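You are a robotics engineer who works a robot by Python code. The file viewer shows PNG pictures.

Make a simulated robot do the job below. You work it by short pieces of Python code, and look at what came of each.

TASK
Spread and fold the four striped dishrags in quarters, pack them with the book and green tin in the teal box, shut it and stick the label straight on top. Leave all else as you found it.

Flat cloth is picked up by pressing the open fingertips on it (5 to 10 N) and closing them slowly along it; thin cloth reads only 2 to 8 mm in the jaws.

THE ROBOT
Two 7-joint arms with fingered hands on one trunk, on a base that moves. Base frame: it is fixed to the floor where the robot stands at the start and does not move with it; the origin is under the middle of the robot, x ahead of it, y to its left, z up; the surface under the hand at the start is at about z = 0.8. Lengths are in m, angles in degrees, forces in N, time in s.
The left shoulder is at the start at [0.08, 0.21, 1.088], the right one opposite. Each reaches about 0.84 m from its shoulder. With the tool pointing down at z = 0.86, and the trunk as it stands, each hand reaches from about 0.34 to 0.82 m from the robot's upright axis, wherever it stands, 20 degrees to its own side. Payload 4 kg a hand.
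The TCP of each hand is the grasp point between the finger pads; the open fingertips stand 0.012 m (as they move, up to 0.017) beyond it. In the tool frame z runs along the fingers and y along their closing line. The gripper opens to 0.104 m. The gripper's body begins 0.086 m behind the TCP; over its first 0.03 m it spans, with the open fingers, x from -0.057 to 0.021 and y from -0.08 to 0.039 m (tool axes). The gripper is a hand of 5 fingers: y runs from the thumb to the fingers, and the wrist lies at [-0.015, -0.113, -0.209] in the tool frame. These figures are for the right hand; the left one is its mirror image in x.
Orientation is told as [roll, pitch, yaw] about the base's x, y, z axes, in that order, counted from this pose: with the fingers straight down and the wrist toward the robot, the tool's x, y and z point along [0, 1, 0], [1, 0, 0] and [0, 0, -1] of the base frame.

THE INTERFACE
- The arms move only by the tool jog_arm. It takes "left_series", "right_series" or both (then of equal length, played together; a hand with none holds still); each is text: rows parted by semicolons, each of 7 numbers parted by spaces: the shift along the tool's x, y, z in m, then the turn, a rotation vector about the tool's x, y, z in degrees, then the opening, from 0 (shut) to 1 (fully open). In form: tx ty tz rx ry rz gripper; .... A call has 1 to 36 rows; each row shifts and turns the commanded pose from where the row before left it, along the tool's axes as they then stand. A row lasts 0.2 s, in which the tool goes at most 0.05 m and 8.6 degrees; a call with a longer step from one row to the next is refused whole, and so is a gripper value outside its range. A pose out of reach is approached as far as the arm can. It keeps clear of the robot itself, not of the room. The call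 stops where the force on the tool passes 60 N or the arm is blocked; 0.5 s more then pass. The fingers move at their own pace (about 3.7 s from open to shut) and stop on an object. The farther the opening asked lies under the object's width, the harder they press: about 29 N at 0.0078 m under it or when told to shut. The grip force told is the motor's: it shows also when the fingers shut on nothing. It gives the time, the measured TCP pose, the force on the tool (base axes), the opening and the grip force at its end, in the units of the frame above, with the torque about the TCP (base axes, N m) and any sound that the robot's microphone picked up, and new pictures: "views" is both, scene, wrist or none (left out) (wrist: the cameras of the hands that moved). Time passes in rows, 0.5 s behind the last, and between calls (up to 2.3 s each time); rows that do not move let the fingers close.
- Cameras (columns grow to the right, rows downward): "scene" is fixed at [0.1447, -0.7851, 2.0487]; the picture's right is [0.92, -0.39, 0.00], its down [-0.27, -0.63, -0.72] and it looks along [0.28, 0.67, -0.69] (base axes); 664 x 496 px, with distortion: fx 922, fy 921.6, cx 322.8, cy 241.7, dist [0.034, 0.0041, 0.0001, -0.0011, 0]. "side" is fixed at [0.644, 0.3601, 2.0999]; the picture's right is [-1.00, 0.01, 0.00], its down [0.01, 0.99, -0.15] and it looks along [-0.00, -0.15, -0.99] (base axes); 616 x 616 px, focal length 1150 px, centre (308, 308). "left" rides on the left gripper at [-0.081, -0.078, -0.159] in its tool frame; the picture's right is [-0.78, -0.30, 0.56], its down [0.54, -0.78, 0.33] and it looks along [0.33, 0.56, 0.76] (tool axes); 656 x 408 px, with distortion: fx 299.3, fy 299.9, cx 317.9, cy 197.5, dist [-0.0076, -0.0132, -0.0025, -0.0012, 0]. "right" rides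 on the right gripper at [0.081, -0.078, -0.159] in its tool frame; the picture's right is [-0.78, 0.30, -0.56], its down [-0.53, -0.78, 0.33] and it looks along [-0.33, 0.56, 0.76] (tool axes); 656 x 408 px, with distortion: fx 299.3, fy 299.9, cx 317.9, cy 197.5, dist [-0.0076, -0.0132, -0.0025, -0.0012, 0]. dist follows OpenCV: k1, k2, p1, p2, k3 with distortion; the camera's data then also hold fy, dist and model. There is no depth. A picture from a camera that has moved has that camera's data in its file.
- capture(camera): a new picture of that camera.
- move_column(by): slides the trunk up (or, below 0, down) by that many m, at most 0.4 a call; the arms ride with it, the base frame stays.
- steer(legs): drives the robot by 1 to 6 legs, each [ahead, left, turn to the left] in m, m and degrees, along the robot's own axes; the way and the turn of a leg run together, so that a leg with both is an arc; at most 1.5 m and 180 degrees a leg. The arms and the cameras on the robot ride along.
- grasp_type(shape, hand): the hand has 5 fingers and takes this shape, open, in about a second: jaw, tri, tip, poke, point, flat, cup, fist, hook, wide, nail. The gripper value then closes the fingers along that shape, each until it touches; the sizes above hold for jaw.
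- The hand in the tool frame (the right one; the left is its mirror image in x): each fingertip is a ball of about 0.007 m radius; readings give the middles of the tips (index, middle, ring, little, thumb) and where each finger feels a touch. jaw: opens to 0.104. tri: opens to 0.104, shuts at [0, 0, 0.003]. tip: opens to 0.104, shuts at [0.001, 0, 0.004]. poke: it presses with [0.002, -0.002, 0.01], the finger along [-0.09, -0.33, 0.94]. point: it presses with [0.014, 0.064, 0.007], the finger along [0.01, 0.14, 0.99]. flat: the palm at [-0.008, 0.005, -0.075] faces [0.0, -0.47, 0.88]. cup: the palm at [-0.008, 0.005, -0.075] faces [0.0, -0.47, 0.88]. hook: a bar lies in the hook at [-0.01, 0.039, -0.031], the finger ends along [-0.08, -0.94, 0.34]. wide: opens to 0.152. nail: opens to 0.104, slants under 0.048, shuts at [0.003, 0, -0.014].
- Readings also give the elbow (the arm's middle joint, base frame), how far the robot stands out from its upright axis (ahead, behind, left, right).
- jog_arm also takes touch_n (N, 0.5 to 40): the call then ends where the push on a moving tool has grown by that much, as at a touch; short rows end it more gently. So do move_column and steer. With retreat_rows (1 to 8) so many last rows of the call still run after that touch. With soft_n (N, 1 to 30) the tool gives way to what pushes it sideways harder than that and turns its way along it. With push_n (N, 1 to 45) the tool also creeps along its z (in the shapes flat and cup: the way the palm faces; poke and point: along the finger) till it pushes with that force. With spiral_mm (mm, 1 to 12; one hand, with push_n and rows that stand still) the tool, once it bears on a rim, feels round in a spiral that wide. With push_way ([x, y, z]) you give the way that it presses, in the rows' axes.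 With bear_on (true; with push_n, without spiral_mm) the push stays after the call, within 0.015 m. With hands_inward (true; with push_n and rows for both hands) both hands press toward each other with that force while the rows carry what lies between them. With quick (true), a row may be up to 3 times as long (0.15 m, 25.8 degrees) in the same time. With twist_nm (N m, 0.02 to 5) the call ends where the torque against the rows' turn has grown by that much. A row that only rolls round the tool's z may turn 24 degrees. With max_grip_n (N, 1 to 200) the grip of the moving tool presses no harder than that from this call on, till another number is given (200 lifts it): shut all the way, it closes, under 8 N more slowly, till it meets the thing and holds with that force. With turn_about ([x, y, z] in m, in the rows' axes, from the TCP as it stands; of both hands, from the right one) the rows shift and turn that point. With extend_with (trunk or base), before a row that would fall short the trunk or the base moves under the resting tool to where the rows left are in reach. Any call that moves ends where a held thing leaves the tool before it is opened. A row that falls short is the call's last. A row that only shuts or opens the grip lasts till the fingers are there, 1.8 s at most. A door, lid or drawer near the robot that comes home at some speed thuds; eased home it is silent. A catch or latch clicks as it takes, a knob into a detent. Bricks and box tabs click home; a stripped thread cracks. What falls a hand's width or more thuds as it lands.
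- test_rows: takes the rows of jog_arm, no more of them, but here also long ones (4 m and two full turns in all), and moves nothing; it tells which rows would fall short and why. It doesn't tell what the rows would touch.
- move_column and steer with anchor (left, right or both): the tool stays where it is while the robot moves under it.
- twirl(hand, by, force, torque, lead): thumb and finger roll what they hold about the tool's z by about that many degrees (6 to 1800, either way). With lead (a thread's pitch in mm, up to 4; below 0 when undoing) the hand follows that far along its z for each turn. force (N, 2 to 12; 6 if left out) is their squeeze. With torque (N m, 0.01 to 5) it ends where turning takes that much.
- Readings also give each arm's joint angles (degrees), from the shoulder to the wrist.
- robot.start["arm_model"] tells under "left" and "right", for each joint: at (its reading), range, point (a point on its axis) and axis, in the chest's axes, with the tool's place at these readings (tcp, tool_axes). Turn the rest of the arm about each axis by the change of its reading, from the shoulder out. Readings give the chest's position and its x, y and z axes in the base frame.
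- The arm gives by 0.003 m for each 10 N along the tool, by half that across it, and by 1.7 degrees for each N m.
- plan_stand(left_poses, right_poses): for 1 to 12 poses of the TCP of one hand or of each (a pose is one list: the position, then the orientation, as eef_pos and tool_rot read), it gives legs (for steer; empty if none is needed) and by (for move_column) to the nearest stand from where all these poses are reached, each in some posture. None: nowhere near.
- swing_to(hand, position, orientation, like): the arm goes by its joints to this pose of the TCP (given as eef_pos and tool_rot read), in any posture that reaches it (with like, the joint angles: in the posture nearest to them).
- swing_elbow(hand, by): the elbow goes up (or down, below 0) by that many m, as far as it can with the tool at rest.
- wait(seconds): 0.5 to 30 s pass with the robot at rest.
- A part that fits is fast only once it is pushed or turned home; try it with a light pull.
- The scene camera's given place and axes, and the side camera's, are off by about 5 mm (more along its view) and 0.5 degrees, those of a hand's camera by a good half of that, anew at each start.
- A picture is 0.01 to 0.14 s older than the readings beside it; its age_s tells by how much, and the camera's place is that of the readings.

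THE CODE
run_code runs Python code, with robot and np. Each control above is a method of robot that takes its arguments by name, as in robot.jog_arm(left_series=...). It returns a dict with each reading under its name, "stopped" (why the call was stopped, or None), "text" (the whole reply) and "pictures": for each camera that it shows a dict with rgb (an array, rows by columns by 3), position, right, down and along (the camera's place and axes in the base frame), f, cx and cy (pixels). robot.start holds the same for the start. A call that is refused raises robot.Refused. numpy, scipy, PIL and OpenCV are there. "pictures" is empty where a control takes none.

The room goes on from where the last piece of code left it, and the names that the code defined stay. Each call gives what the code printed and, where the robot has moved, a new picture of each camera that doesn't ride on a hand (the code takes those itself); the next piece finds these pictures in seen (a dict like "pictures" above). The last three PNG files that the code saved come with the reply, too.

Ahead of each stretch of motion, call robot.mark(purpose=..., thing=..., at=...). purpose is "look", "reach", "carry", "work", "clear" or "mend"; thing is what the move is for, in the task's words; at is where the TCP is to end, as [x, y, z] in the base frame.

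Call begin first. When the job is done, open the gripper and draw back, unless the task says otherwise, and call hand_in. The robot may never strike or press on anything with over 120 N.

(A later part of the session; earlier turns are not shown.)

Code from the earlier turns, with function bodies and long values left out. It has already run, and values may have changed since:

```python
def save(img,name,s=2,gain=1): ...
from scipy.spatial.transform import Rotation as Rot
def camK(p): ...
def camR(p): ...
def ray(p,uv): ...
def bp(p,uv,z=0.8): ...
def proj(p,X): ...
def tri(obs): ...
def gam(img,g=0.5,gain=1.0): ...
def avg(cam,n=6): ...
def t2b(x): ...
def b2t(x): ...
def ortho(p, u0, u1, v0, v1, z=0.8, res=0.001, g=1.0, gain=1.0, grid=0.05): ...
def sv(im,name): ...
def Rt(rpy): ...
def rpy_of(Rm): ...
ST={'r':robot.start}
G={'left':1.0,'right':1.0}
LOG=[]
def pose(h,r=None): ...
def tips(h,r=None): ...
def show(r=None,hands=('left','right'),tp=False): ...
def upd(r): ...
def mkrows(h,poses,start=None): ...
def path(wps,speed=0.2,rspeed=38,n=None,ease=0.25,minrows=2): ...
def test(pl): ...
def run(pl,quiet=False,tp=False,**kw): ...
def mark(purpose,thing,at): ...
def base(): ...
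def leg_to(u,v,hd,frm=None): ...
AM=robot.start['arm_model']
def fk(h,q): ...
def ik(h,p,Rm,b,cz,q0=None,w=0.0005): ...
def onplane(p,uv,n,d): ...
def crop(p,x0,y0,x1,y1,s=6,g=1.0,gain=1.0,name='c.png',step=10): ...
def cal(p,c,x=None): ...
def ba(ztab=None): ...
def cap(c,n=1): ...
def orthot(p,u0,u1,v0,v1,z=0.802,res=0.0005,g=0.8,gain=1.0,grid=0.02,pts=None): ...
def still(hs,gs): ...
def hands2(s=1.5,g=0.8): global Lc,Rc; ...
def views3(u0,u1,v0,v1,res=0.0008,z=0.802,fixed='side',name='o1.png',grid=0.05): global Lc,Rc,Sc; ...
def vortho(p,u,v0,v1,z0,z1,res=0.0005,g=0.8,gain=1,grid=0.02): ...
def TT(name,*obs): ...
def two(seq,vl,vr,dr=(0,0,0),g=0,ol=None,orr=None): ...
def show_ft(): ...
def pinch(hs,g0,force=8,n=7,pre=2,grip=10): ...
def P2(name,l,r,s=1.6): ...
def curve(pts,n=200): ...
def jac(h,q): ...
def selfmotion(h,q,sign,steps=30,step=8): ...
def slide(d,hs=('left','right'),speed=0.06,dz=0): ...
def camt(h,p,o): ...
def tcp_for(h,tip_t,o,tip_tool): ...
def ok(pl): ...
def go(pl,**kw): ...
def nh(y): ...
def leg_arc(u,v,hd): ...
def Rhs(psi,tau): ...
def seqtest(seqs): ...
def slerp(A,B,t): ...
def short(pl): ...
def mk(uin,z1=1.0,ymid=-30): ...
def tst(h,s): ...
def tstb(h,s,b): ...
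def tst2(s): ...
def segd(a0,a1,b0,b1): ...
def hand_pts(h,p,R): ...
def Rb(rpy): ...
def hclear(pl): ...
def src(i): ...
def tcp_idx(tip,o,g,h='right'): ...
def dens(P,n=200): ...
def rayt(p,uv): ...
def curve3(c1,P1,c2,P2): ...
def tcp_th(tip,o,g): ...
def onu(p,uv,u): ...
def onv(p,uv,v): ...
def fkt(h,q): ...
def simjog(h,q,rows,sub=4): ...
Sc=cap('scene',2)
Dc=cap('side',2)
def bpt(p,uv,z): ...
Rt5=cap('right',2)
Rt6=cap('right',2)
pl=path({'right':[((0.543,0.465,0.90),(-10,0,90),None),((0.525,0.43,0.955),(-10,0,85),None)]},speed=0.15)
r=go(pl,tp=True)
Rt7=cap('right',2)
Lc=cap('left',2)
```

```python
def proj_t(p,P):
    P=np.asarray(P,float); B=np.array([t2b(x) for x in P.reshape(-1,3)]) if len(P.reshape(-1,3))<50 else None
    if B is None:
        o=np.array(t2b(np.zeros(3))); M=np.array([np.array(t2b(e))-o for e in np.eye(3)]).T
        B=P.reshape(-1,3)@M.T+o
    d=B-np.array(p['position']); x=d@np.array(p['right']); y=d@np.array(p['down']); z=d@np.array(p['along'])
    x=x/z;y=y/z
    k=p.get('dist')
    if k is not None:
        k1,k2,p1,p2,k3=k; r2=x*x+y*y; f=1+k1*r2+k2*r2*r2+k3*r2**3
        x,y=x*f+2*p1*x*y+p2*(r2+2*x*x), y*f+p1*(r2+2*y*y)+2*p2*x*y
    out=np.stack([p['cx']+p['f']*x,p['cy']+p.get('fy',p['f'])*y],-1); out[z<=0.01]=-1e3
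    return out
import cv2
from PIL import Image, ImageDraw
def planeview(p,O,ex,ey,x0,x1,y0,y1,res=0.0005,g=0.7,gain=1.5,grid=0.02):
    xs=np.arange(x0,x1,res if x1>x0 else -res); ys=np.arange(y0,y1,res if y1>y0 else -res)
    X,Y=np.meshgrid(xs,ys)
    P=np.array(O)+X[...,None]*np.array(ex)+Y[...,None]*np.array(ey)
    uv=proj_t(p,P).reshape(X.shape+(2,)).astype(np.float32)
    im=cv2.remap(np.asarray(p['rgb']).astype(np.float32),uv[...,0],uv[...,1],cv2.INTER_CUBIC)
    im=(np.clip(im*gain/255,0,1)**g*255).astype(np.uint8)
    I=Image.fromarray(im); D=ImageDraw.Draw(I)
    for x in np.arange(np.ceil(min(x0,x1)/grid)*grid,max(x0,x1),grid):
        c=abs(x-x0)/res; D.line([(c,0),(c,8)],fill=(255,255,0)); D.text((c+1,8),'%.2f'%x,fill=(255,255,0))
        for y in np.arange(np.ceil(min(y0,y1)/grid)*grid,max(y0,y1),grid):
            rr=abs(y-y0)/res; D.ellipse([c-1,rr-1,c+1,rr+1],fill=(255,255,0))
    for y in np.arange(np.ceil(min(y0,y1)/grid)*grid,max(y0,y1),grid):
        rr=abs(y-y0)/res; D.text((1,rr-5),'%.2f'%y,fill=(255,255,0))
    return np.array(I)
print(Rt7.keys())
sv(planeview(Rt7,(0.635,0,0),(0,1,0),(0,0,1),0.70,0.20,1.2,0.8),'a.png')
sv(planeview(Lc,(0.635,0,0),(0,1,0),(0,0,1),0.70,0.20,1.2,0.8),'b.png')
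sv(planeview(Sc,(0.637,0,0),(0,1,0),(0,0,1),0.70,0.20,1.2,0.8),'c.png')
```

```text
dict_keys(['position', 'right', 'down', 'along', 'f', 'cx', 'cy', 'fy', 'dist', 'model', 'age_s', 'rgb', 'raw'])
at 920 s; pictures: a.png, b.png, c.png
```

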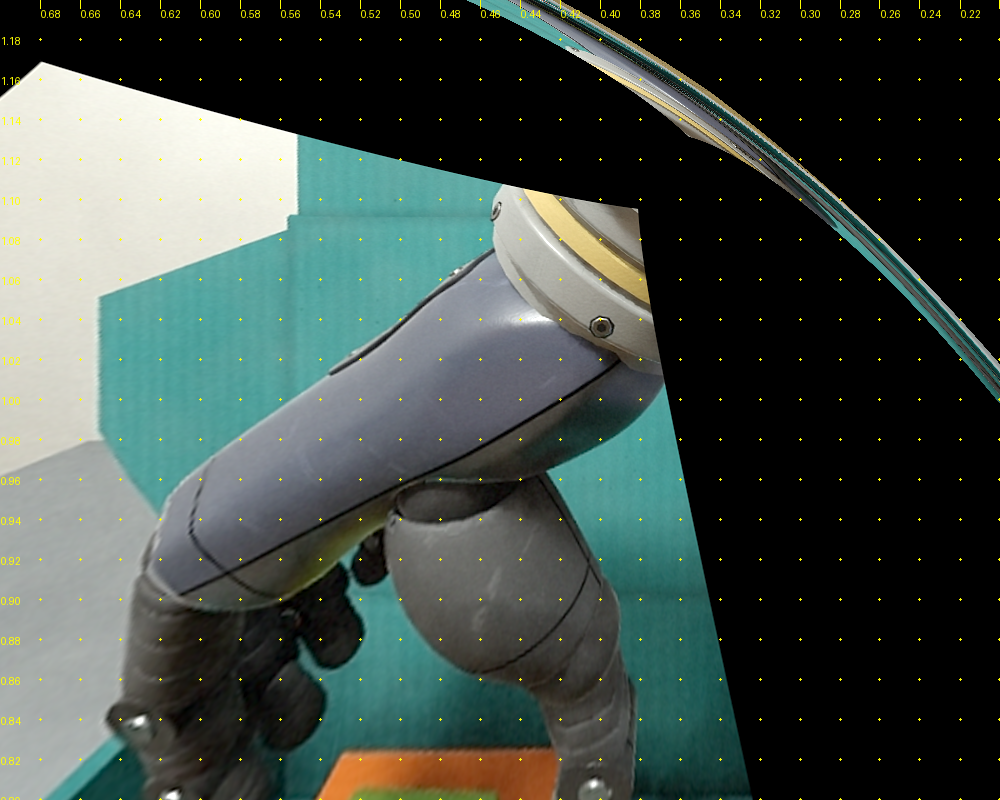

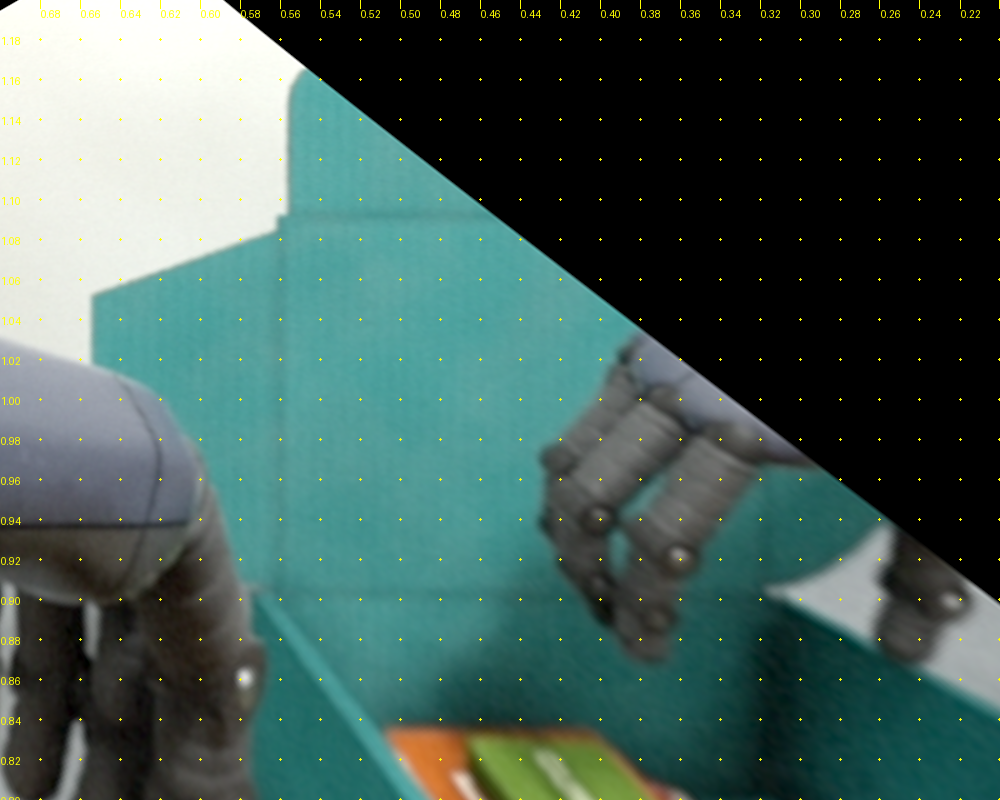

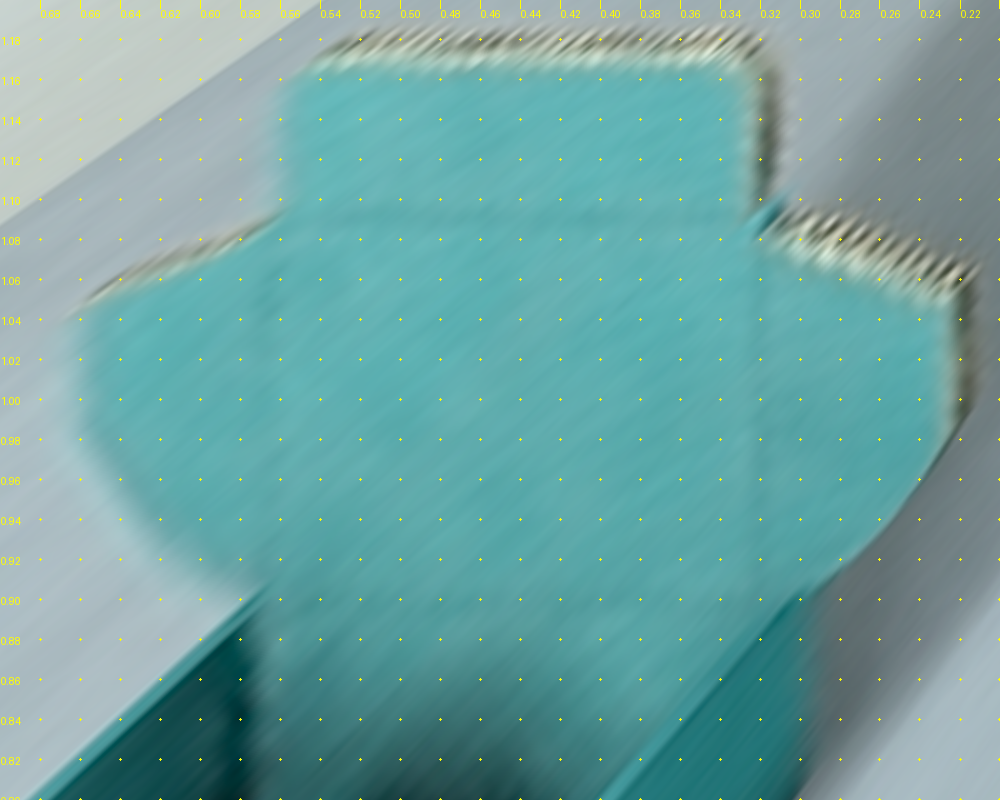

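```python
print(AM['right']['range']); print(AM['left']['range'])
UH=0.6365; ZH=0.9025; LL=0.190; VC=0.438
def tuckpt(psi,r,al=0,v=VC):
    a=np.radians(al); p=np.radians(psi+al)
    return np.array([UH-LL*np.sin(a)-r*np.sin(p),v,ZH+LL*np.cos(a)+r*np.cos(p)])
def dustpt(h,phi,r,hh,al=0):
    s=-1 if h=='right' else 1
    a=np.radians(al); f=np.radians(phi)
    d=r*np.sin(f)
    return np.array([UH-hh*np.sin(a)-d*np.cos(a),VC+s*(0.120+r*np.cos(f)),ZH+hh*np.cos(a)-d*np.sin(a)])
def side_R(h,turn,tilt=0,roll=0):
    # tool z inward, y away from the robot; turned about the vertical by 'turn' toward z=+u; tilt: z dips down
    s=1 if h=='right' else -1
    t=np.radians(turn); z=np.array([np.sin(t),s*np.cos(t),0]); y=np.array([np.cos(t),-s*np.sin(t),0]); x=np.cross(y,z)
    M=np.array([x,y,z]).T
    M=M@Rot.from_euler('y',-s*tilt,degrees=True).as_matrix()@Rot.from_euler('z',s*roll,degrees=True).as_matrix()
    return M
print(side_R('right',0,20)); print(side_R('left',0,20))
poses={'tuck0':(tuckpt(0,0.062),Rt((0,-25,0))),'tuck65':(tuckpt(65,0.062),Rt((0,-65,0))),'tuck140':(tuckpt(140,0.06),Rt((0,-55,0))),
 'dust0':(dustpt('right',0,0.08,0.125),side_R('right',20,15)),'dust60':(dustpt('right',60,0.08,0.125),side_R('right',55,15)),'dust110':(dustpt('right',110,0.07,0.125),side_R('right',45,15)),
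 'final':(np.array([0.46,0.40,0.92]),Rt((0,-20,20)))}
for bu in (0.0,0.05,0.10):
  for cz in (1.15,1.23,1.31,1.39):
    print(bu,cz)
    for k,(p,Rm) in poses.items():
        q,e,a,pts=ik('right',p,Rm,(bu,VC,0),cz,q0=[20,40,-40,90,30,-50,0])
        print('   ',k,np.round(q).astype(int),round(e,3),round(a,1),np.round(pts[3],2))
```

```text
[[-107.0, 107.0], [-66.0, 124.0], [-147.0, 147.0], [2.0, 147.0], [-164.0, 164.0], [-115.0, 115.0], [-172.0, 172.0]]
[[-107.0, 107.0], [-66.0, 124.0], [-147.0, 147.0], [2.0, 147.0], [-164.0, 164.0], [-115.0, 115.0], [-172.0, 172.0]]
[[ 0.      1.      0.    ]
 [ 0.342   0.      0.9397]
 [ 0.9397  0.     -0.342 ]]
[[ 0.      1.      0.    ]
 [ 0.342   0.     -0.9397]
 [-0.9397  0.     -0.342 ]]
0.0 1.15
    tuck0 [-50  76  33  79 -49 -77  -3] 0.0 0.0 [0.26 0.45 1.06]
    tuck65 [-15  32 -27 106 -52 -55  45] 0.0 0.0 [0.22 0.26 0.89]
    tuck140 [-14  29 -27 101 -47 -56  46] 0.0 0.0 [0.21 0.25 0.88]
    dust0 [ 39  38 -27  86  68 -57  39] 0.0 0.0 [0.21 0.11 0.9 ]
    dust60 [  1  12  -7 120 -11 -55  90] 0.0 0.0 [0.12 0.22 0.85]
    dust110 [ -3  14  -9 117  -5 -53  87] 0.0 0.0 [0.14 0.23 0.85]
    final [ 13  14 -41 124  -1 -78  12] 0.0 0.0 [0.14 0.2  0.86]
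0.0 1.23
    tuck0 [-46  61  27  84 -40 -75   4] 0.0 0.0 [0.25 0.41 1.07]
    tuck65 [ -4  23 -41 101 -65 -50  64] 0.0 0.0 [0.18 0.22 0.95]
    tuck140 [ -5  21 -39  95 -59 -49  63] 0.0 0.0 [0.18 0.22 0.95]
    dust0 [ 35  29 -21  79  71 -54  23] 0.0 0.0 [0.19 0.15 0.96]
    dust60 [ 22   1 -28 112 -15 -36  95] 0.0 0.0 [0.07 0.22 0.93]
    dust110 [ 11   4 -23 110  -7 -36  89] 0.0 0.0 [0.08 0.22 0.93]
    final [ 15  -1 -39 116  -4 -59   4] 0.0 0.0 [0.06 0.22 0.93]
0.0 1.31
    tuck0 [-31  45   4  85 -28 -73  20] 0.0 0.0 [0.25 0.33 1.09]
    tuck65 [  8  18 -55  93 -80 -48  84] 0.0 0.0 [0.16 0.2  1.02]
    tuck140 [  4  18 -50  85 -73 -46  83] 0.0 0.0 [0.16 0.21 1.02]
    dust0 [ 29  25 -12  69  77 -52   5] 0.0 0.0 [0.17 0.17 1.03]
    dust60 [ 47  -7 -48 101 -15 -19  91] 0.0 0.0 [0.04 0.25 1.01]
    dust110 [ 32  -2 -41  98  -8 -19  87] 0.0 0.0 [0.05 0.23 1.01]
    final [ 14  -9 -34 105  -3 -41  -2] 0.0 0.0 [0.02 0.23 1.02]
0.0 1.39
    tuck0 [-15  37 -19  83 -23 -66  36] 0.0 0.0 [0.24 0.26 1.14]
    tuck65 [ 17  18 -71  80 -90 -54 103] 0.0 0.0 [0.16 0.18 1.1 ]
    tuck140 [ 10  19 -63  71 -83 -50 104] 0.0 0.0 [0.17 0.19 1.1 ]
    dust0 [ 19  25   4  54  82 -53 -15] 0.0 0.0 [0.18 0.19 1.11]
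    dust60 [ 62 -11 -56  86  23  -3  48] 0.0 0.0 [0.04 0.28 1.1 ]
    dust110 [ 55  -5 -60  84  16  -4  60] 0.0 0.0 [0.05 0.25 1.09]
    final [ 15 -10 -33  91  -1 -26  -5] 0.0 0.0 [0.01 0.24 1.1 ]
0.05 1.15
    tuck0 [-59  76  37  90 -56 -79  -8] 0.0 0.0 [0.27 0.48 1.06]
    tuck65 [-21  26 -26 114 -57 -59  42] 0.0 0.0 [0.24 0.26 0.87]
    tuck140 [-18  23 -26 110 -52 -60  44] 0.0 0.0 [0.23 0.25 0.87]
    dust0 [ 45  31 -28  97  66 -61  41] 0.0 0.0 [0.22 0.12 0.88]
    dust60 [ 17   3 -25 130 -12 -56  92] 0.0 0.0 [0.13 0.22 0.85]
    dust110 [  9   6 -23 127  -8 -55  89] 0.0 0.0 [0.15 0.22 0.85]
    final [  8   4 -40 132  -8 -80  10] 0.0 0.0 [0.14 0.21 0.85]
0.05 1.23
    tuck0 [-56  58  33  95 -45 -78   0] 0.0 0.0 [0.26 0.44 1.06]
    tuck65 [ -5  15 -43 109 -70 -53  61] 0.0 0.0 [0.2  0.22 0.94]
    tuck140 [ -5  14 -41 103 -63 -52  61] 0.0 0.0 [0.19 0.22 0.94]
    dust0 [ 40  21 -21  91  69 -58  24] 0.0 0.0 [0.2  0.16 0.94]
    dust60 [ 41 -13 -42 121  -9 -33  81] 0.0 0.0 [0.06 0.27 0.94]
    dust110 [ 35  -9 -44 118  -5 -34  79] 0.0 0.0 [0.08 0.25 0.94]
    final [  9 -13 -34 124 -10 -56   2] 0.0 0.0 [0.05 0.23 0.94]
0.05 1.31
    tuck0 [-43  40  14  96 -33 -76  16] 0.0 0.0 [0.26 0.35 1.07]
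    tuck65 [  8   7 -55 100 -87 -47  81] 0.0 0.0 [0.16 0.21 1.01]
    tuck140 [  5   8 -51  93 -79 -47  81] 0.0 0.0 [0.16 0.21 1.01]
    dust0 [ 36  16 -15  80  75 -55   7] 0.0 0.0 [0.18 0.19 1.02]
    dust60 [ 44 -20 -38 109   8 -16  60] 0.0 0.0 [0.04 0.3  1.03]
    dust110 [ 40 -16 -41 106  13 -17  57] 0.0 0.0 [0.05 0.28 1.03]
    final [  4 -19 -26 112  -8 -38   0] 0.0 0.0 [0.02 0.23 1.03]
0.05 1.39
    tuck0 [-23  29 -12  94 -28 -70  33] 0.0 0.0 [0.25 0.27 1.12]
    tuck65 [  17    3  -63   87 -105  -47  103] 0.0 0.0 [0.13 0.21 1.09]
    tuck140 [ 17   9 -66  79 -91 -49 102] 0.0 0.0 [0.16 0.2  1.09]
    dust0 [ 28  15  -6  66  83 -54 -12] 0.0 0.0 [0.18 0.2  1.1 ]
    dust60 [ 30 -17 -26  94  48   0  25] 0.0 0.0 [0.04 0.27 1.11]
    dust110 [ 23 -14 -27  91  49  -2  25] 0.0 0.0 [0.05 0.25 1.1 ]
    final [  7 -20 -25  97  -5 -22  -4] 0.0 0.0 [0.01 0.23 1.11]
0.1 1.15
    tuck0 [-67  74  38  99 -61 -82 -10] 0.0 0.0 [0.28 0.49 1.05]
    tuck65 [-28  21 -26 122 -63 -63  40] 0.0 0.0 [0.26 0.26 0.86]
    tuck140 [-24  17 -27 118 -57 -64  43] 0.0 0.0 [0.25 0.25 0.86]
    dust0 [ 49  23 -26 107  66 -68  41] 0.0 0.0 [0.24 0.14 0.87]
    dust60 [ 35 -10 -41 139 -13 -52  84] 0.0 0.0 [0.12 0.26 0.86]
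    dust110 [ 28  -5 -43 136 -11 -54  85] 0.0 0.0 [0.14 0.24 0.85]
    final [ 17 -10 -54 140 -18 -77   7] 0.0 0.0 [0.12 0.23 0.86]
0.1 1.23
    tuck0 [-64  56  34 105 -49 -82  -1] 0.0 0.0 [0.28 0.45 1.05]
    tuck65 [ -7   8 -47 116 -76 -56  60] 0.0 0.0 [0.21 0.22 0.93]
    tuck140 [ -4   6 -46 111 -69 -55  61] 0.0 0.0 [0.2  0.21 0.93]
    dust0 [ 43  13 -18 101  68 -65  23] 0.0 0.0 [0.21 0.19 0.93]
    dust60 [ 34 -26 -31 129  -2 -28  69] 0.0 0.0 [0.05 0.3  0.97]
    dust110 [ 31 -22 -37 126   1 -30  67] 0.0 0.0 [0.06 0.28 0.96]
    final [ -7 -23 -25 130 -18 -53   8] 0.0 0.0 [0.05 0.2  0.96]
0.1 1.31
    tuck0 [-51  36  18 106 -37 -80  16] 0.0 0.0 [0.28 0.35 1.06]
    tuck65 [ -8  -3 -41 107 -95 -47  82] 0.0 0.0 [0.15 0.21 1.01]
    tuck140 [ -2  -2 -44 100 -86 -46  80] 0.0 0.0 [0.16 0.21 1.01]
    dust0 [ 38   7 -12  90  73 -61   6] 0.0 0.0 [0.19 0.21 1.01]
    dust60 [ 33 -30 -25 115  23 -12  45] 0.0 0.0 [0.04 0.31 1.06]
    dust110 [ 28 -27 -29 113  23 -14  44] 0.0 0.0 [0.05 0.29 1.05]
    final [-11 -28 -18 117 -19 -35  12] 0.0 0.0 [0.03 0.19 1.05]
0.1 1.39
    tuck0 [-30  23  -8 103 -32 -74  33] 0.0 0.0 [0.27 0.27 1.11]
    tuck65 [ -29   -6  -19   93 -109  -50  102] 0.0 0.0 [0.14 0.2  1.09]
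    tuck140 [ -14   -3  -32   85 -101  -46  102] 0.0 0.0 [0.15 0.21 1.09]
    dust0 [ 35   6  -9  76  82 -58 -11] 0.0 0.0 [0.19 0.22 1.09]
    dust60 [ 10 -25 -11  99  47   5  30] 0.0 0.0 [0.04 0.25 1.13]
    dust110 [ 37 -27 -30  98  93 -13 -29] 0.0 0.0 [0.05 0.31 1.13]
    final [ -1 -28 -21 102 -16 -18   7] 0.0 0.0 [0.02 0.22 1.13]
at 920 s; pictures: none, as the robot has not moved
```

```python
Dc=cap('side',3); Sc=cap('scene',3)
crop(Dc,80,60,300,280,s=4,g=0.55,gain=2.5,name='a.png')
crop(Dc,80,320,300,540,s=4,g=0.55,gain=2.5,name='b.png')
print(type(LOG),len(LOG))
try:
    B=set()
    for x in LOG:
        if isinstance(x,dict) and 'robot x, y, heading' in x:
            b=x['robot x, y, heading']; t=b2t(np.array([b[0],b[1],0])); B.add((round(t[0],2),round(t[1],2),round(b[2]+21.3)))
    print(sorted(B))
    print(str(LOG[-1])[:300])
except Exception as e: print(e)
```

```text
<class 'list'> 277
[(np.float64(-0.02), np.float64(0.12), 0), (np.float64(-0.02), np.float64(0.94), 0), (np.float64(-0.01), np.float64(0.76), -1), (np.float64(-0.01), np.float64(0.94), -1), (np.float64(-0.0), np.float64(-0.0), 21), (np.float64(-0.0), np.float64(0.88), 1), (np.float64(0.03), np.float64(0.53), 0), (np.float64(0.06), np.float64(0.26), 0), (np.float64(0.06), np.float64(0.27), 0), (np.float64(0.12), np.float64(0.93), 31), (np.float64(0.15), np.float64(0.15), 19), (np.float64(0.15), np.float64(0.16), 20)]
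{'stopped': None, 'text': "time: 920.3\nleft_eef_pos: [0.5861, 0.545, 0.9978]\nleft_tool_rot: [-0.1, -12.0, -67.7]\nleft_contact_force: [-1.3, 0.5, 0.6]\nleft_ft_torque: [-0.05, -0.12, 0.11]\nleft_grip_width: 0.0459\nleft_grip_force: 0.1\nleft_shape: jaw\nleft_fingertips: [[-0.0067, 0.0292, 0.0032],
at 920 s; pictures: a.png, b.png
```

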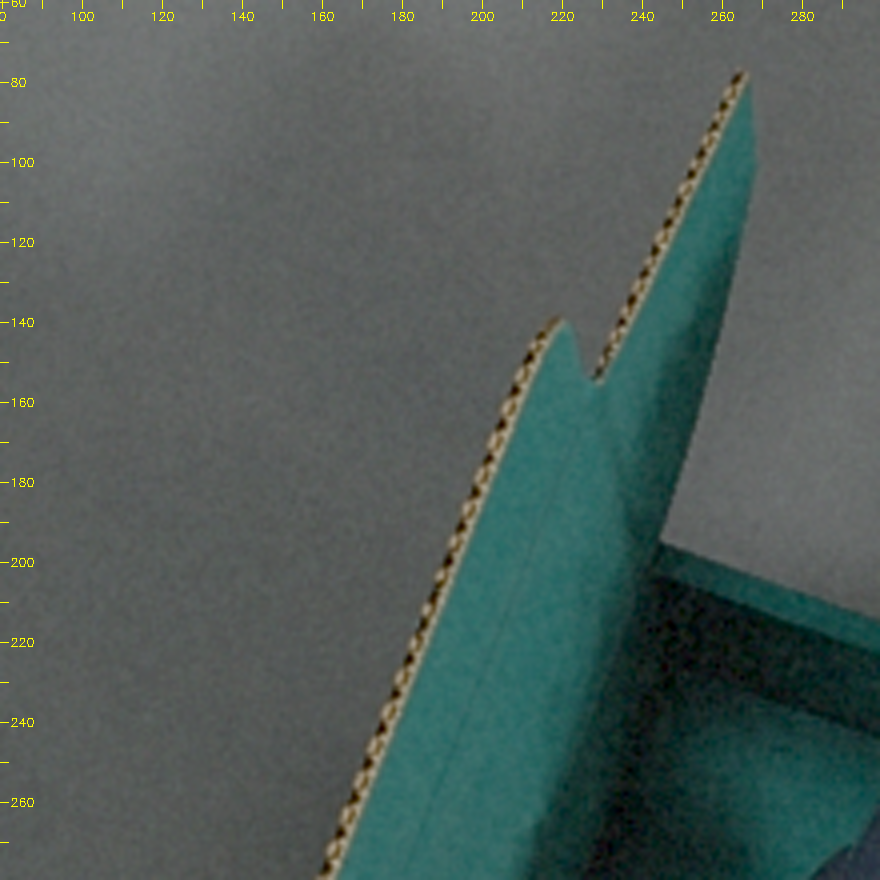

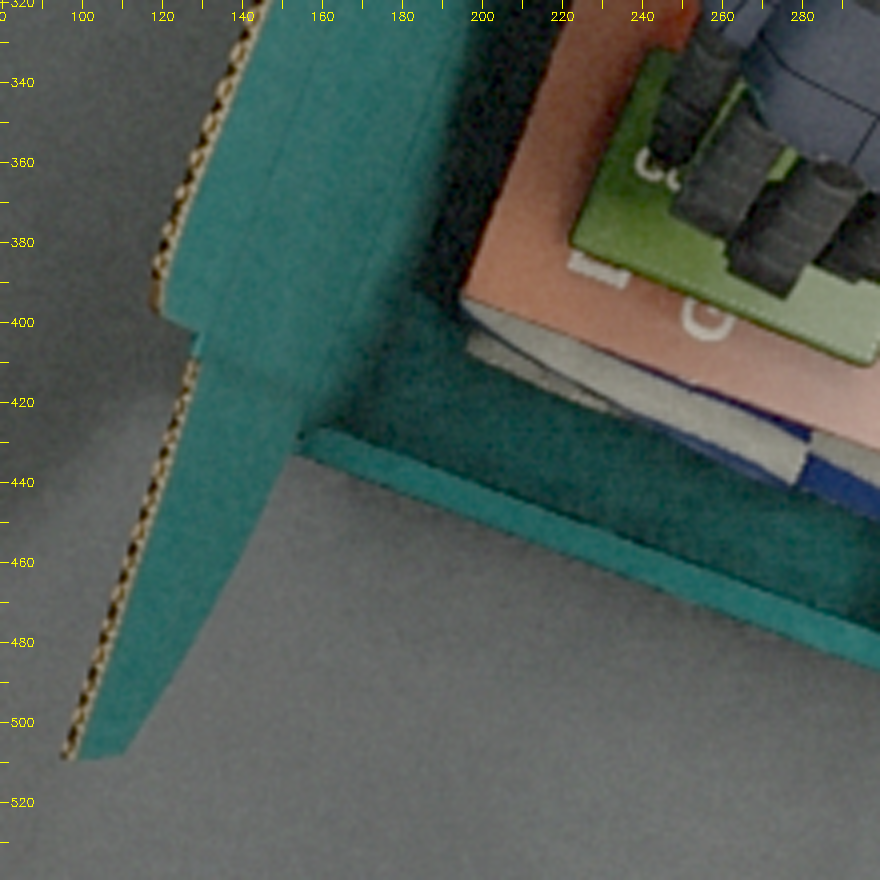

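```python
for nm,uv,z in [('tuck R',(208,158),1.168),('tuck L',(120.5,381),1.168),('dustR out',(264.5,78),1.052),('dustR in',(228.5,154),1.085),('dustL in',(128,408),1.085),('dustL out',(96.5,509),1.052),('rim BL out',(153,433),0.904),('rim BR out',(244.5,194.5),0.904)]:
    print(nm,bpt(Dc,uv,z))
mark('reach','teal box lid',(0.637,0.45,1.154))
leg=leg_arc(0.0,VC,0); print(leg)
r=upd(robot.steer(legs=[leg])); show(r)
r=upd(robot.grasp_type(shape='jaw',hand='right')); G['right']=1.0; show(r,hands=('right',))
```

```text
tuck R [0.6393 0.3426 1.168 ]
tuck L [0.6382 0.5414 1.168 ]
dustR out [0.6385 0.2228 1.052 ]
dustR in [0.6383 0.3126 1.085 ]
dustL in [0.6381 0.559  1.085 ]
dustL out [0.6364 0.6526 1.052 ]
rim BL out [0.6343 0.5726 0.904 ]
rim BR out [0.6363 0.303  0.904 ]
[-0.10120230833052998, 0.3076494757657987, -19.400000000000002]
t 923.0 stopped: None | base [-0.0014  0.4392] 0.4 chest z 1.2312
  left [0.368  0.9076 0.9974] [ -0.1 -12.  -65.4] F [-1.6  1.   0. ] w 0.0459 gf 0.1 q [  88   63  -58   69  103 -107  -83] elb [0.07 0.91 1.08]
  right [0.4405 0.5746 0.955 ] [-10.3   0.4  66.1] F [ 1.  -0.8  0.6] w 0.077 gf 0.0 q [  0  52 -63  91  36 -76   4] elb [0.31 0.21 1.04]
t 923.9 stopped: None | base [-0.0015  0.4393] 0.4 chest z 1.2312
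  right [0.4409 0.5732 0.9551] [-10.2   0.3  66.1] F [0.7 0.2 0.9] w 0.0988 gf 0.2 q [  0  52 -63  92  36 -76   4] elb [0.31 0.21 1.04]
at 924 s; pictures: scene, side
```

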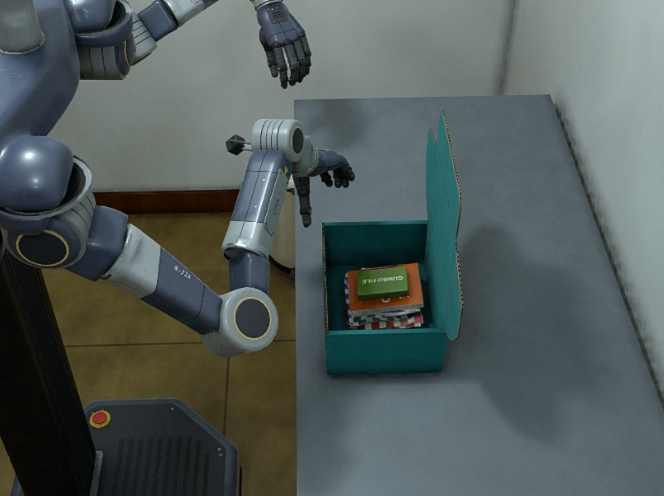

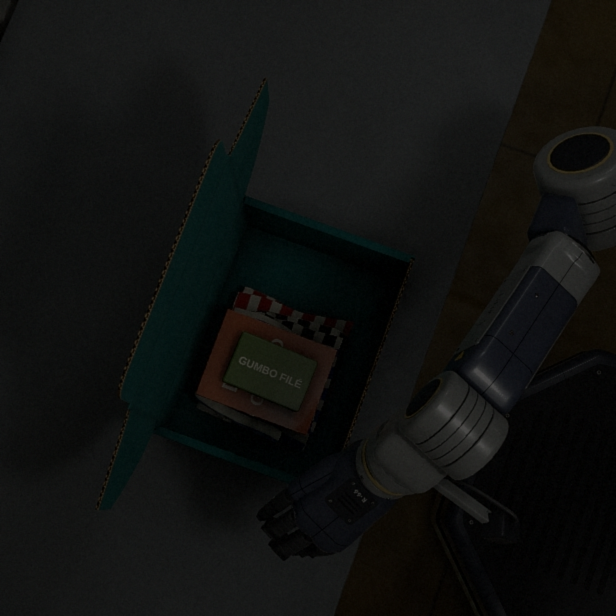

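```python
UH=0.638
r=upd(robot.move_column(by=0.07)); show(r)
RW=side_R('right',15,15)
wp={'left':[((0.44,0.80,1.13),(0,-14,-48),0.45),((0.53,0.62,1.205),(0,-16,-22),0.45),((0.628,0.45,1.215),(0,-16,0),0.42)],
    'right':[((0.45,0.38,1.035),slerp(pose('right')[1],RW,0.35),0.8),((0.52,0.19,1.035),slerp(pose('right')[1],RW,0.75),0.55),((0.625,0.16,1.03),RW,0.42)]}
pl=path(wp,speed=0.25)
print(len(pl['left']),ok(pl),hclear(pl))
for h in pl: print(h,np.round(simjog(h,ST['r'][h+'_joint angles'],pl[h])[[3,7,-1]]).astype(int))
```

```text
t 925.3 stopped: None | base [-0.0015  0.4393] 0.4 chest z 1.3007
  left [0.3685 0.9067 1.067 ] [ -0.1 -11.9 -65.4] F [-1.8  1.8 -0.1] w 0.0459 gf 0.2 q [  88   63  -57   69  102 -107  -83] elb [0.07 0.91 1.15]
  right [0.4408 0.5737 1.0244] [-10.2   0.3  66. ] F [ 0.6 -0.1 -0.8] w 0.0991 gf 0.0 q [  0  52 -63  92  36 -76   4] elb [0.31 0.21 1.11]
20 True [0.34, 0.35, 0.37, 0.38, 0.4, 0.41, 0.43, 0.44, 0.45, 0.46, 0.47, 0.48, 0.47, 0.46, 0.44, 0.41, 0.39, 0.37, 0.35, 0.34]
left [[  87   61  -56   78  102 -100  -70]
 [  82   61  -56   95   97  -85  -42]
 [  13   89  -72   80   39  -83   62]]
right [[ 20  40 -62 104  40 -75   1]
 [ 52  23 -54 109  58 -77 -13]
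 [ 49  36 -32  58  94 -60  -2]]
at 925 s; pictures: scene, side
```

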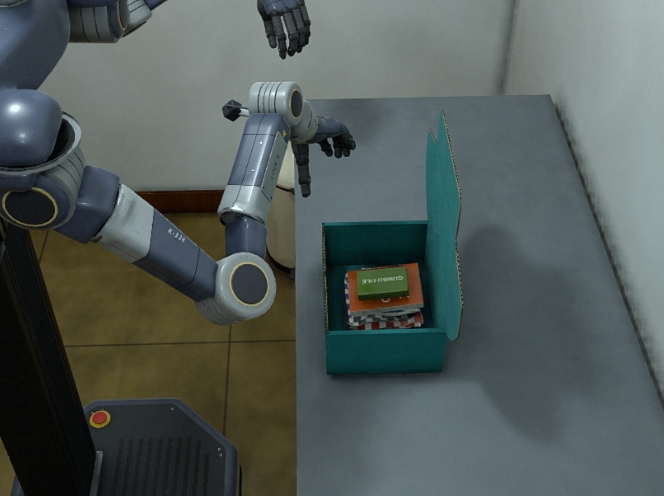

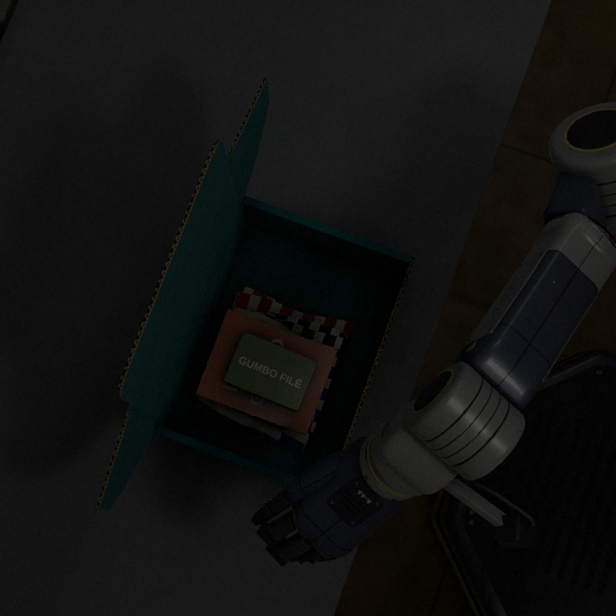

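```python
r=go(pl,tp=True)
Lc=cap('left',2); Rc=cap('right',2)
sv(Lc['rgb'].astype(np.uint8),'a.png'); sv(Rc['rgb'].astype(np.uint8),'b.png')
```

```text
t 930.5 stopped: None | base [-0.0015  0.4393] 0.4 chest z 1.3013
  left [0.6278 0.4504 1.2158] [  0.2 -16.2  -0.3] F [-1.4  0.2  0.5] w 0.0434 gf 0.1 q [ 13  88 -70  82  37 -84  60] elb [0.36 0.73 1.28]
    tips [[0.6568, 0.4442, 1.2192], [0.6562, 0.462, 1.22], [0.6567, 0.4787, 1.2242], [0.6542, 0.4935, 1.2361], [0.5987, 0.4503, 1.2035]]
  right [0.6253 0.1603 1.0309] [ 75.1  -0.2 -15. ] F [ 0.9  0.2 -3. ] w 0.0442 gf 0.1 q [ 49  35 -30  60  93 -60  -2] elb [0.18 0.1  1.05]
    tips [[0.6549, 0.1587, 1.0362], [0.6543, 0.1538, 1.0191], [0.6535, 0.1457, 1.0049], [0.6494, 0.1299, 0.992], [0.5986, 0.1714, 1.0303]]
  > left joints allow a turn about the tool's z of: [130.0, -100.0]
  > right joints allow a turn about the tool's z of: [110.0, -50.0]
at 931 s; pictures: scene, side, a.png, b.png
```

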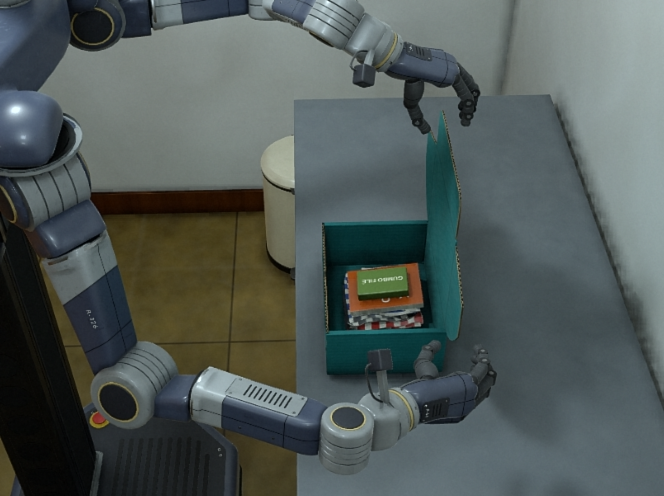

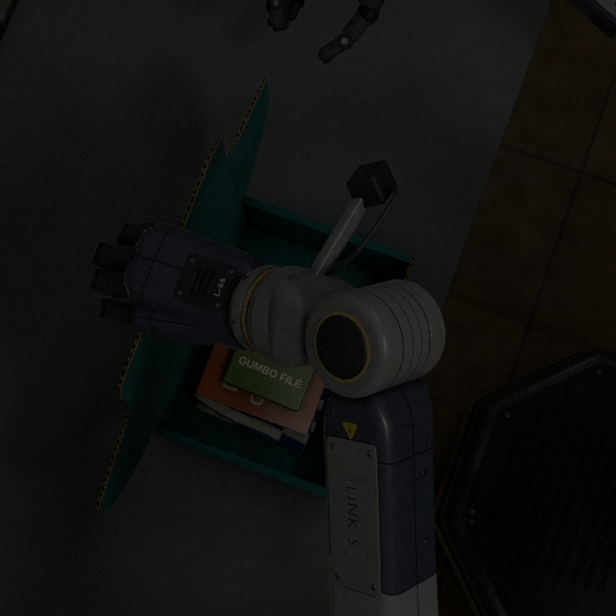

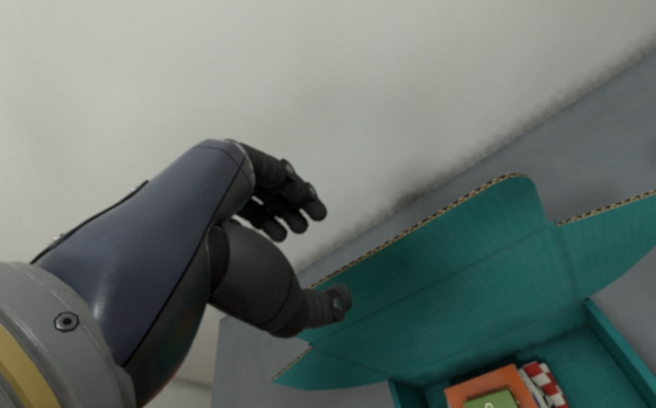

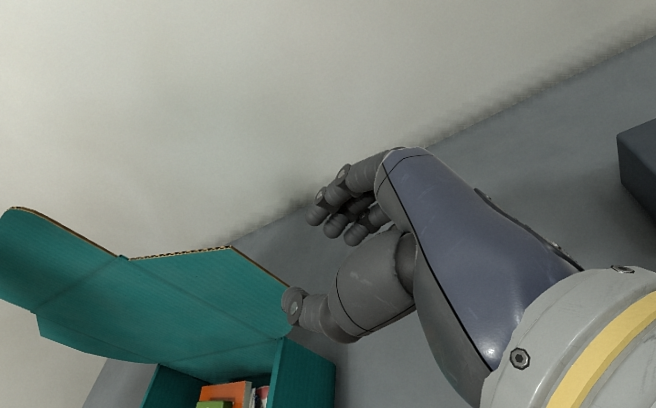

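```python
BOX=dict(du=0.0,dv=0.0,yaw=0.0)
def bx(P,B=None):
    B=B or BOX; P=np.array(P,float).reshape(-1,3); c=np.array([0.54,VC,0])
    Q=(P-c)@Rot.from_euler('z',B['yaw'],degrees=True).as_matrix().T+c+np.array([B['du'],B['dv'],0]); return Q
DUST=[(0,0.005),(0.02,0.009),(0.04,0.02),(0.06,0.037),(0.08,0.06),(0.096,0.083),(0.096,0.150),(0,0.183)]
def model(al,psi,fr,fl,B=None):
    L=[]
    L.append([tuckpt(0,-LL,al,VC-0.12),tuckpt(0,0,al,VC-0.12),tuckpt(0,0,al,VC+0.12),tuckpt(0,-LL,al,VC+0.12)])
    L.append([tuckpt(psi,0,al,VC-0.116),tuckpt(psi,0.062,al,VC-0.116),tuckpt(psi,0.076,al,VC-0.102),tuckpt(psi,0.076,al,VC+0.102),tuckpt(psi,0.062,al,VC+0.116),tuckpt(psi,0,al,VC+0.116)])
    L.append([dustpt('right',fr,r_,h_,al) for r_,h_ in DUST]); L.append([dustpt('left',fl,r_,h_,al) for r_,h_ in DUST])
    L.append([(0.636,0.3035,0.904),(0.444,0.3035,0.904),(0.444,0.572,0.904),(0.636,0.572,0.904)])
    L.append([(0.444,0.3035,0.904),(0.444,0.3035,0.80),(0.636,0.3035,0.80)])
    return [bx(x,B) for x in L]
def overlay(p,m,name=None,s=1.5,g=0.7,gain=1.4,box=None):
    im=(np.clip(np.asarray(p['rgb'],float)*gain/255,0,1)**g*255).astype(np.uint8)
    x0,y0,x1,y1=box or (0,0,im.shape[1],im.shape[0])
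    I=Image.fromarray(im[y0:y1,x0:x1]).resize((int((x1-x0)*s),int((y1-y0)*s)),Image.BICUBIC); D=ImageDraw.Draw(I)
    for L,c in zip(m,[(255,255,0),(255,0,0),(255,0,255),(255,128,0),(255,255,255),(255,255,255)]):
        for a,b in zip(L[:-1],L[1:]):
            pts=proj_t(p,np.linspace(a,b,8))
            if (pts<-500).any() or np.abs(pts).max()>1200: continue
            D.line([((x+0.5-x0)*s,(y+0.5-y0)*s) for x,y in pts],fill=c,width=1)
    if name: sv(np.array(I),name)
    return np.array(I)
m=model(0,0,0,0)
overlay(Lc,m,'a.png',s=2.4,box=(256,140,656,408)); overlay(Rc,m,'b.png',s=2.6,box=(0,170,380,408)); None
```

```text
at 931 s; pictures: a.png, b.png
```

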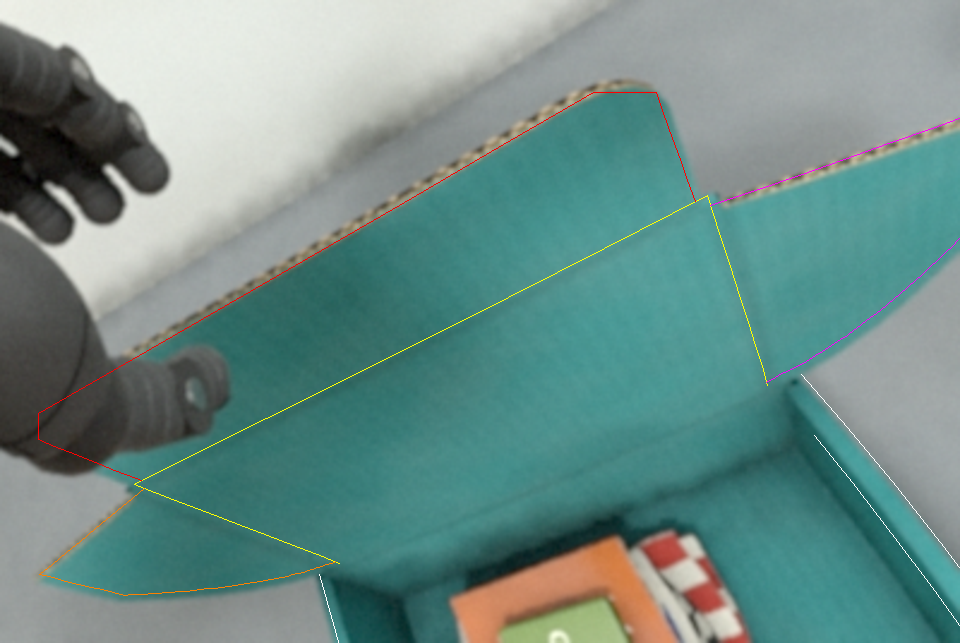

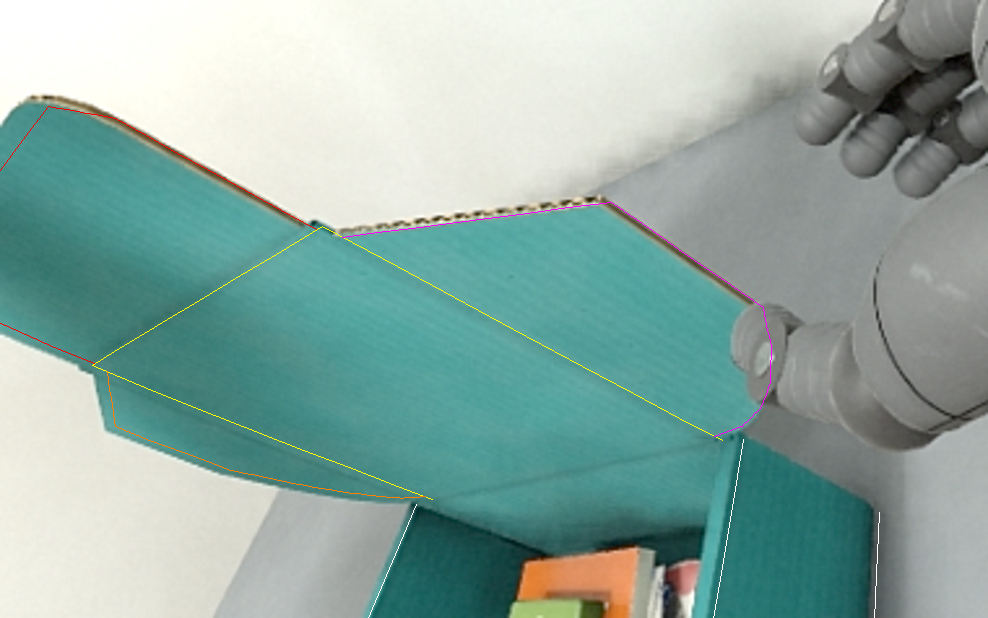

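```python
UH=0.637
seq=[((0.636,0.45,1.153),(0,-16,0))]+[(tuckpt(a,0.061,v=0.45),(0,-p,0)) for a,p in [(20,33),(40,48),(60,60),(80,68)]]+[(tcp_idx(tuckpt(135,0.06,v=0.444)+0.009*np.array([np.cos(np.radians(135)),0,np.sin(np.radians(135))]),(0,-55,0),0.6,'left'),(0,-55,0))]
seqtest({'left':seq})
mark('reach','teal box tuck flap',(0.636,0.45,1.153))
pl=path({'left':[((0.636,0.45,1.18),(0,-16,0),0.33),((0.636,0.45,1.153),(0,-16,0),0.25)]},speed=0.08)
r=go(pl,tp=True)
r=upd(robot.jog_arm(left_series="0 0 0 0 0 0 0.01; 0 0 0 0 0 0 0.01; 0 0 0 0 0 0 0.01; 0 0 0 0 0 0 0.01",max_grip_n=7)); G['left']=0.01
show(r,hands=('left',),tp=True)
Lc=cap('left',2); Rc=cap('right',2); m=model(0,0,0,0)
overlay(Lc,m,'a.png',s=2.4,box=(256,140,656,408)); overlay(Rc,m,'b.png',s=2.6,box=(0,150,380,408)); None
```

```text
every row is in reach
left fingertips at the last pose, as now bent (base frame): [[0.703, 0.201, 1.049], [0.71, 0.217, 1.049], [0.713, 0.234, 1.052], [0.71, 0.251, 1.061], [0.673, 0.219, 1.001]]
t 932.2 stopped: None | base [-0.0015  0.4393] 0.4 chest z 1.301
  left [0.6362 0.4497 1.153 ] [ -0.1 -15.9   0.2] F [-1.2  1.7  0.6] w 0.0249 gf 0.1 q [ 14  82 -75  81  31 -79  64] elb [0.36 0.74 1.25]
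    tips [[0.6536, 0.4438, 1.1547], [0.6558, 0.4602, 1.1546], [0.6562, 0.4769, 1.1583], [0.6544, 0.493, 1.1706], [0.6214, 0.4486, 1.1468]]
  > left joints allow a turn about the tool's z of: [130.0, -100.0]
t 934.6 stopped: None | base [-0.0015  0.4393] 0.4 chest z 1.301
  left [0.6354 0.4496 1.1531] [ -0.1 -15.8  -0. ] F [-1.1  2.   0.6] w 0.0014 gf 7.1 q [ 14  82 -75  82  32 -79  64] elb [0.36 0.74 1.25]
    tips [[0.6398, 0.4434, 1.1515], [0.6415, 0.4607, 1.1518], [0.6403, 0.4761, 1.1529], [0.6382, 0.493, 1.1658], [0.6264, 0.449, 1.1475]]
  > left_mean force: [-0.41, 2.08, 0.89]
  > left_touch: [[-0.0055, -0.0012, 0.0022], [0.011, -0.0012, 0.0023], [0.0266, -0.0011, -0.0007], [0.0433, 0.0025, -0.0133], [0.0006, -0.0045, 0.0037]]
  > right_mean force: [0.97, -0.03, -3.03]
  > left joints allow a turn about the tool's z of: [130.0, -100.0]
at 935 s; pictures: scene, side, a.png, b.png
```

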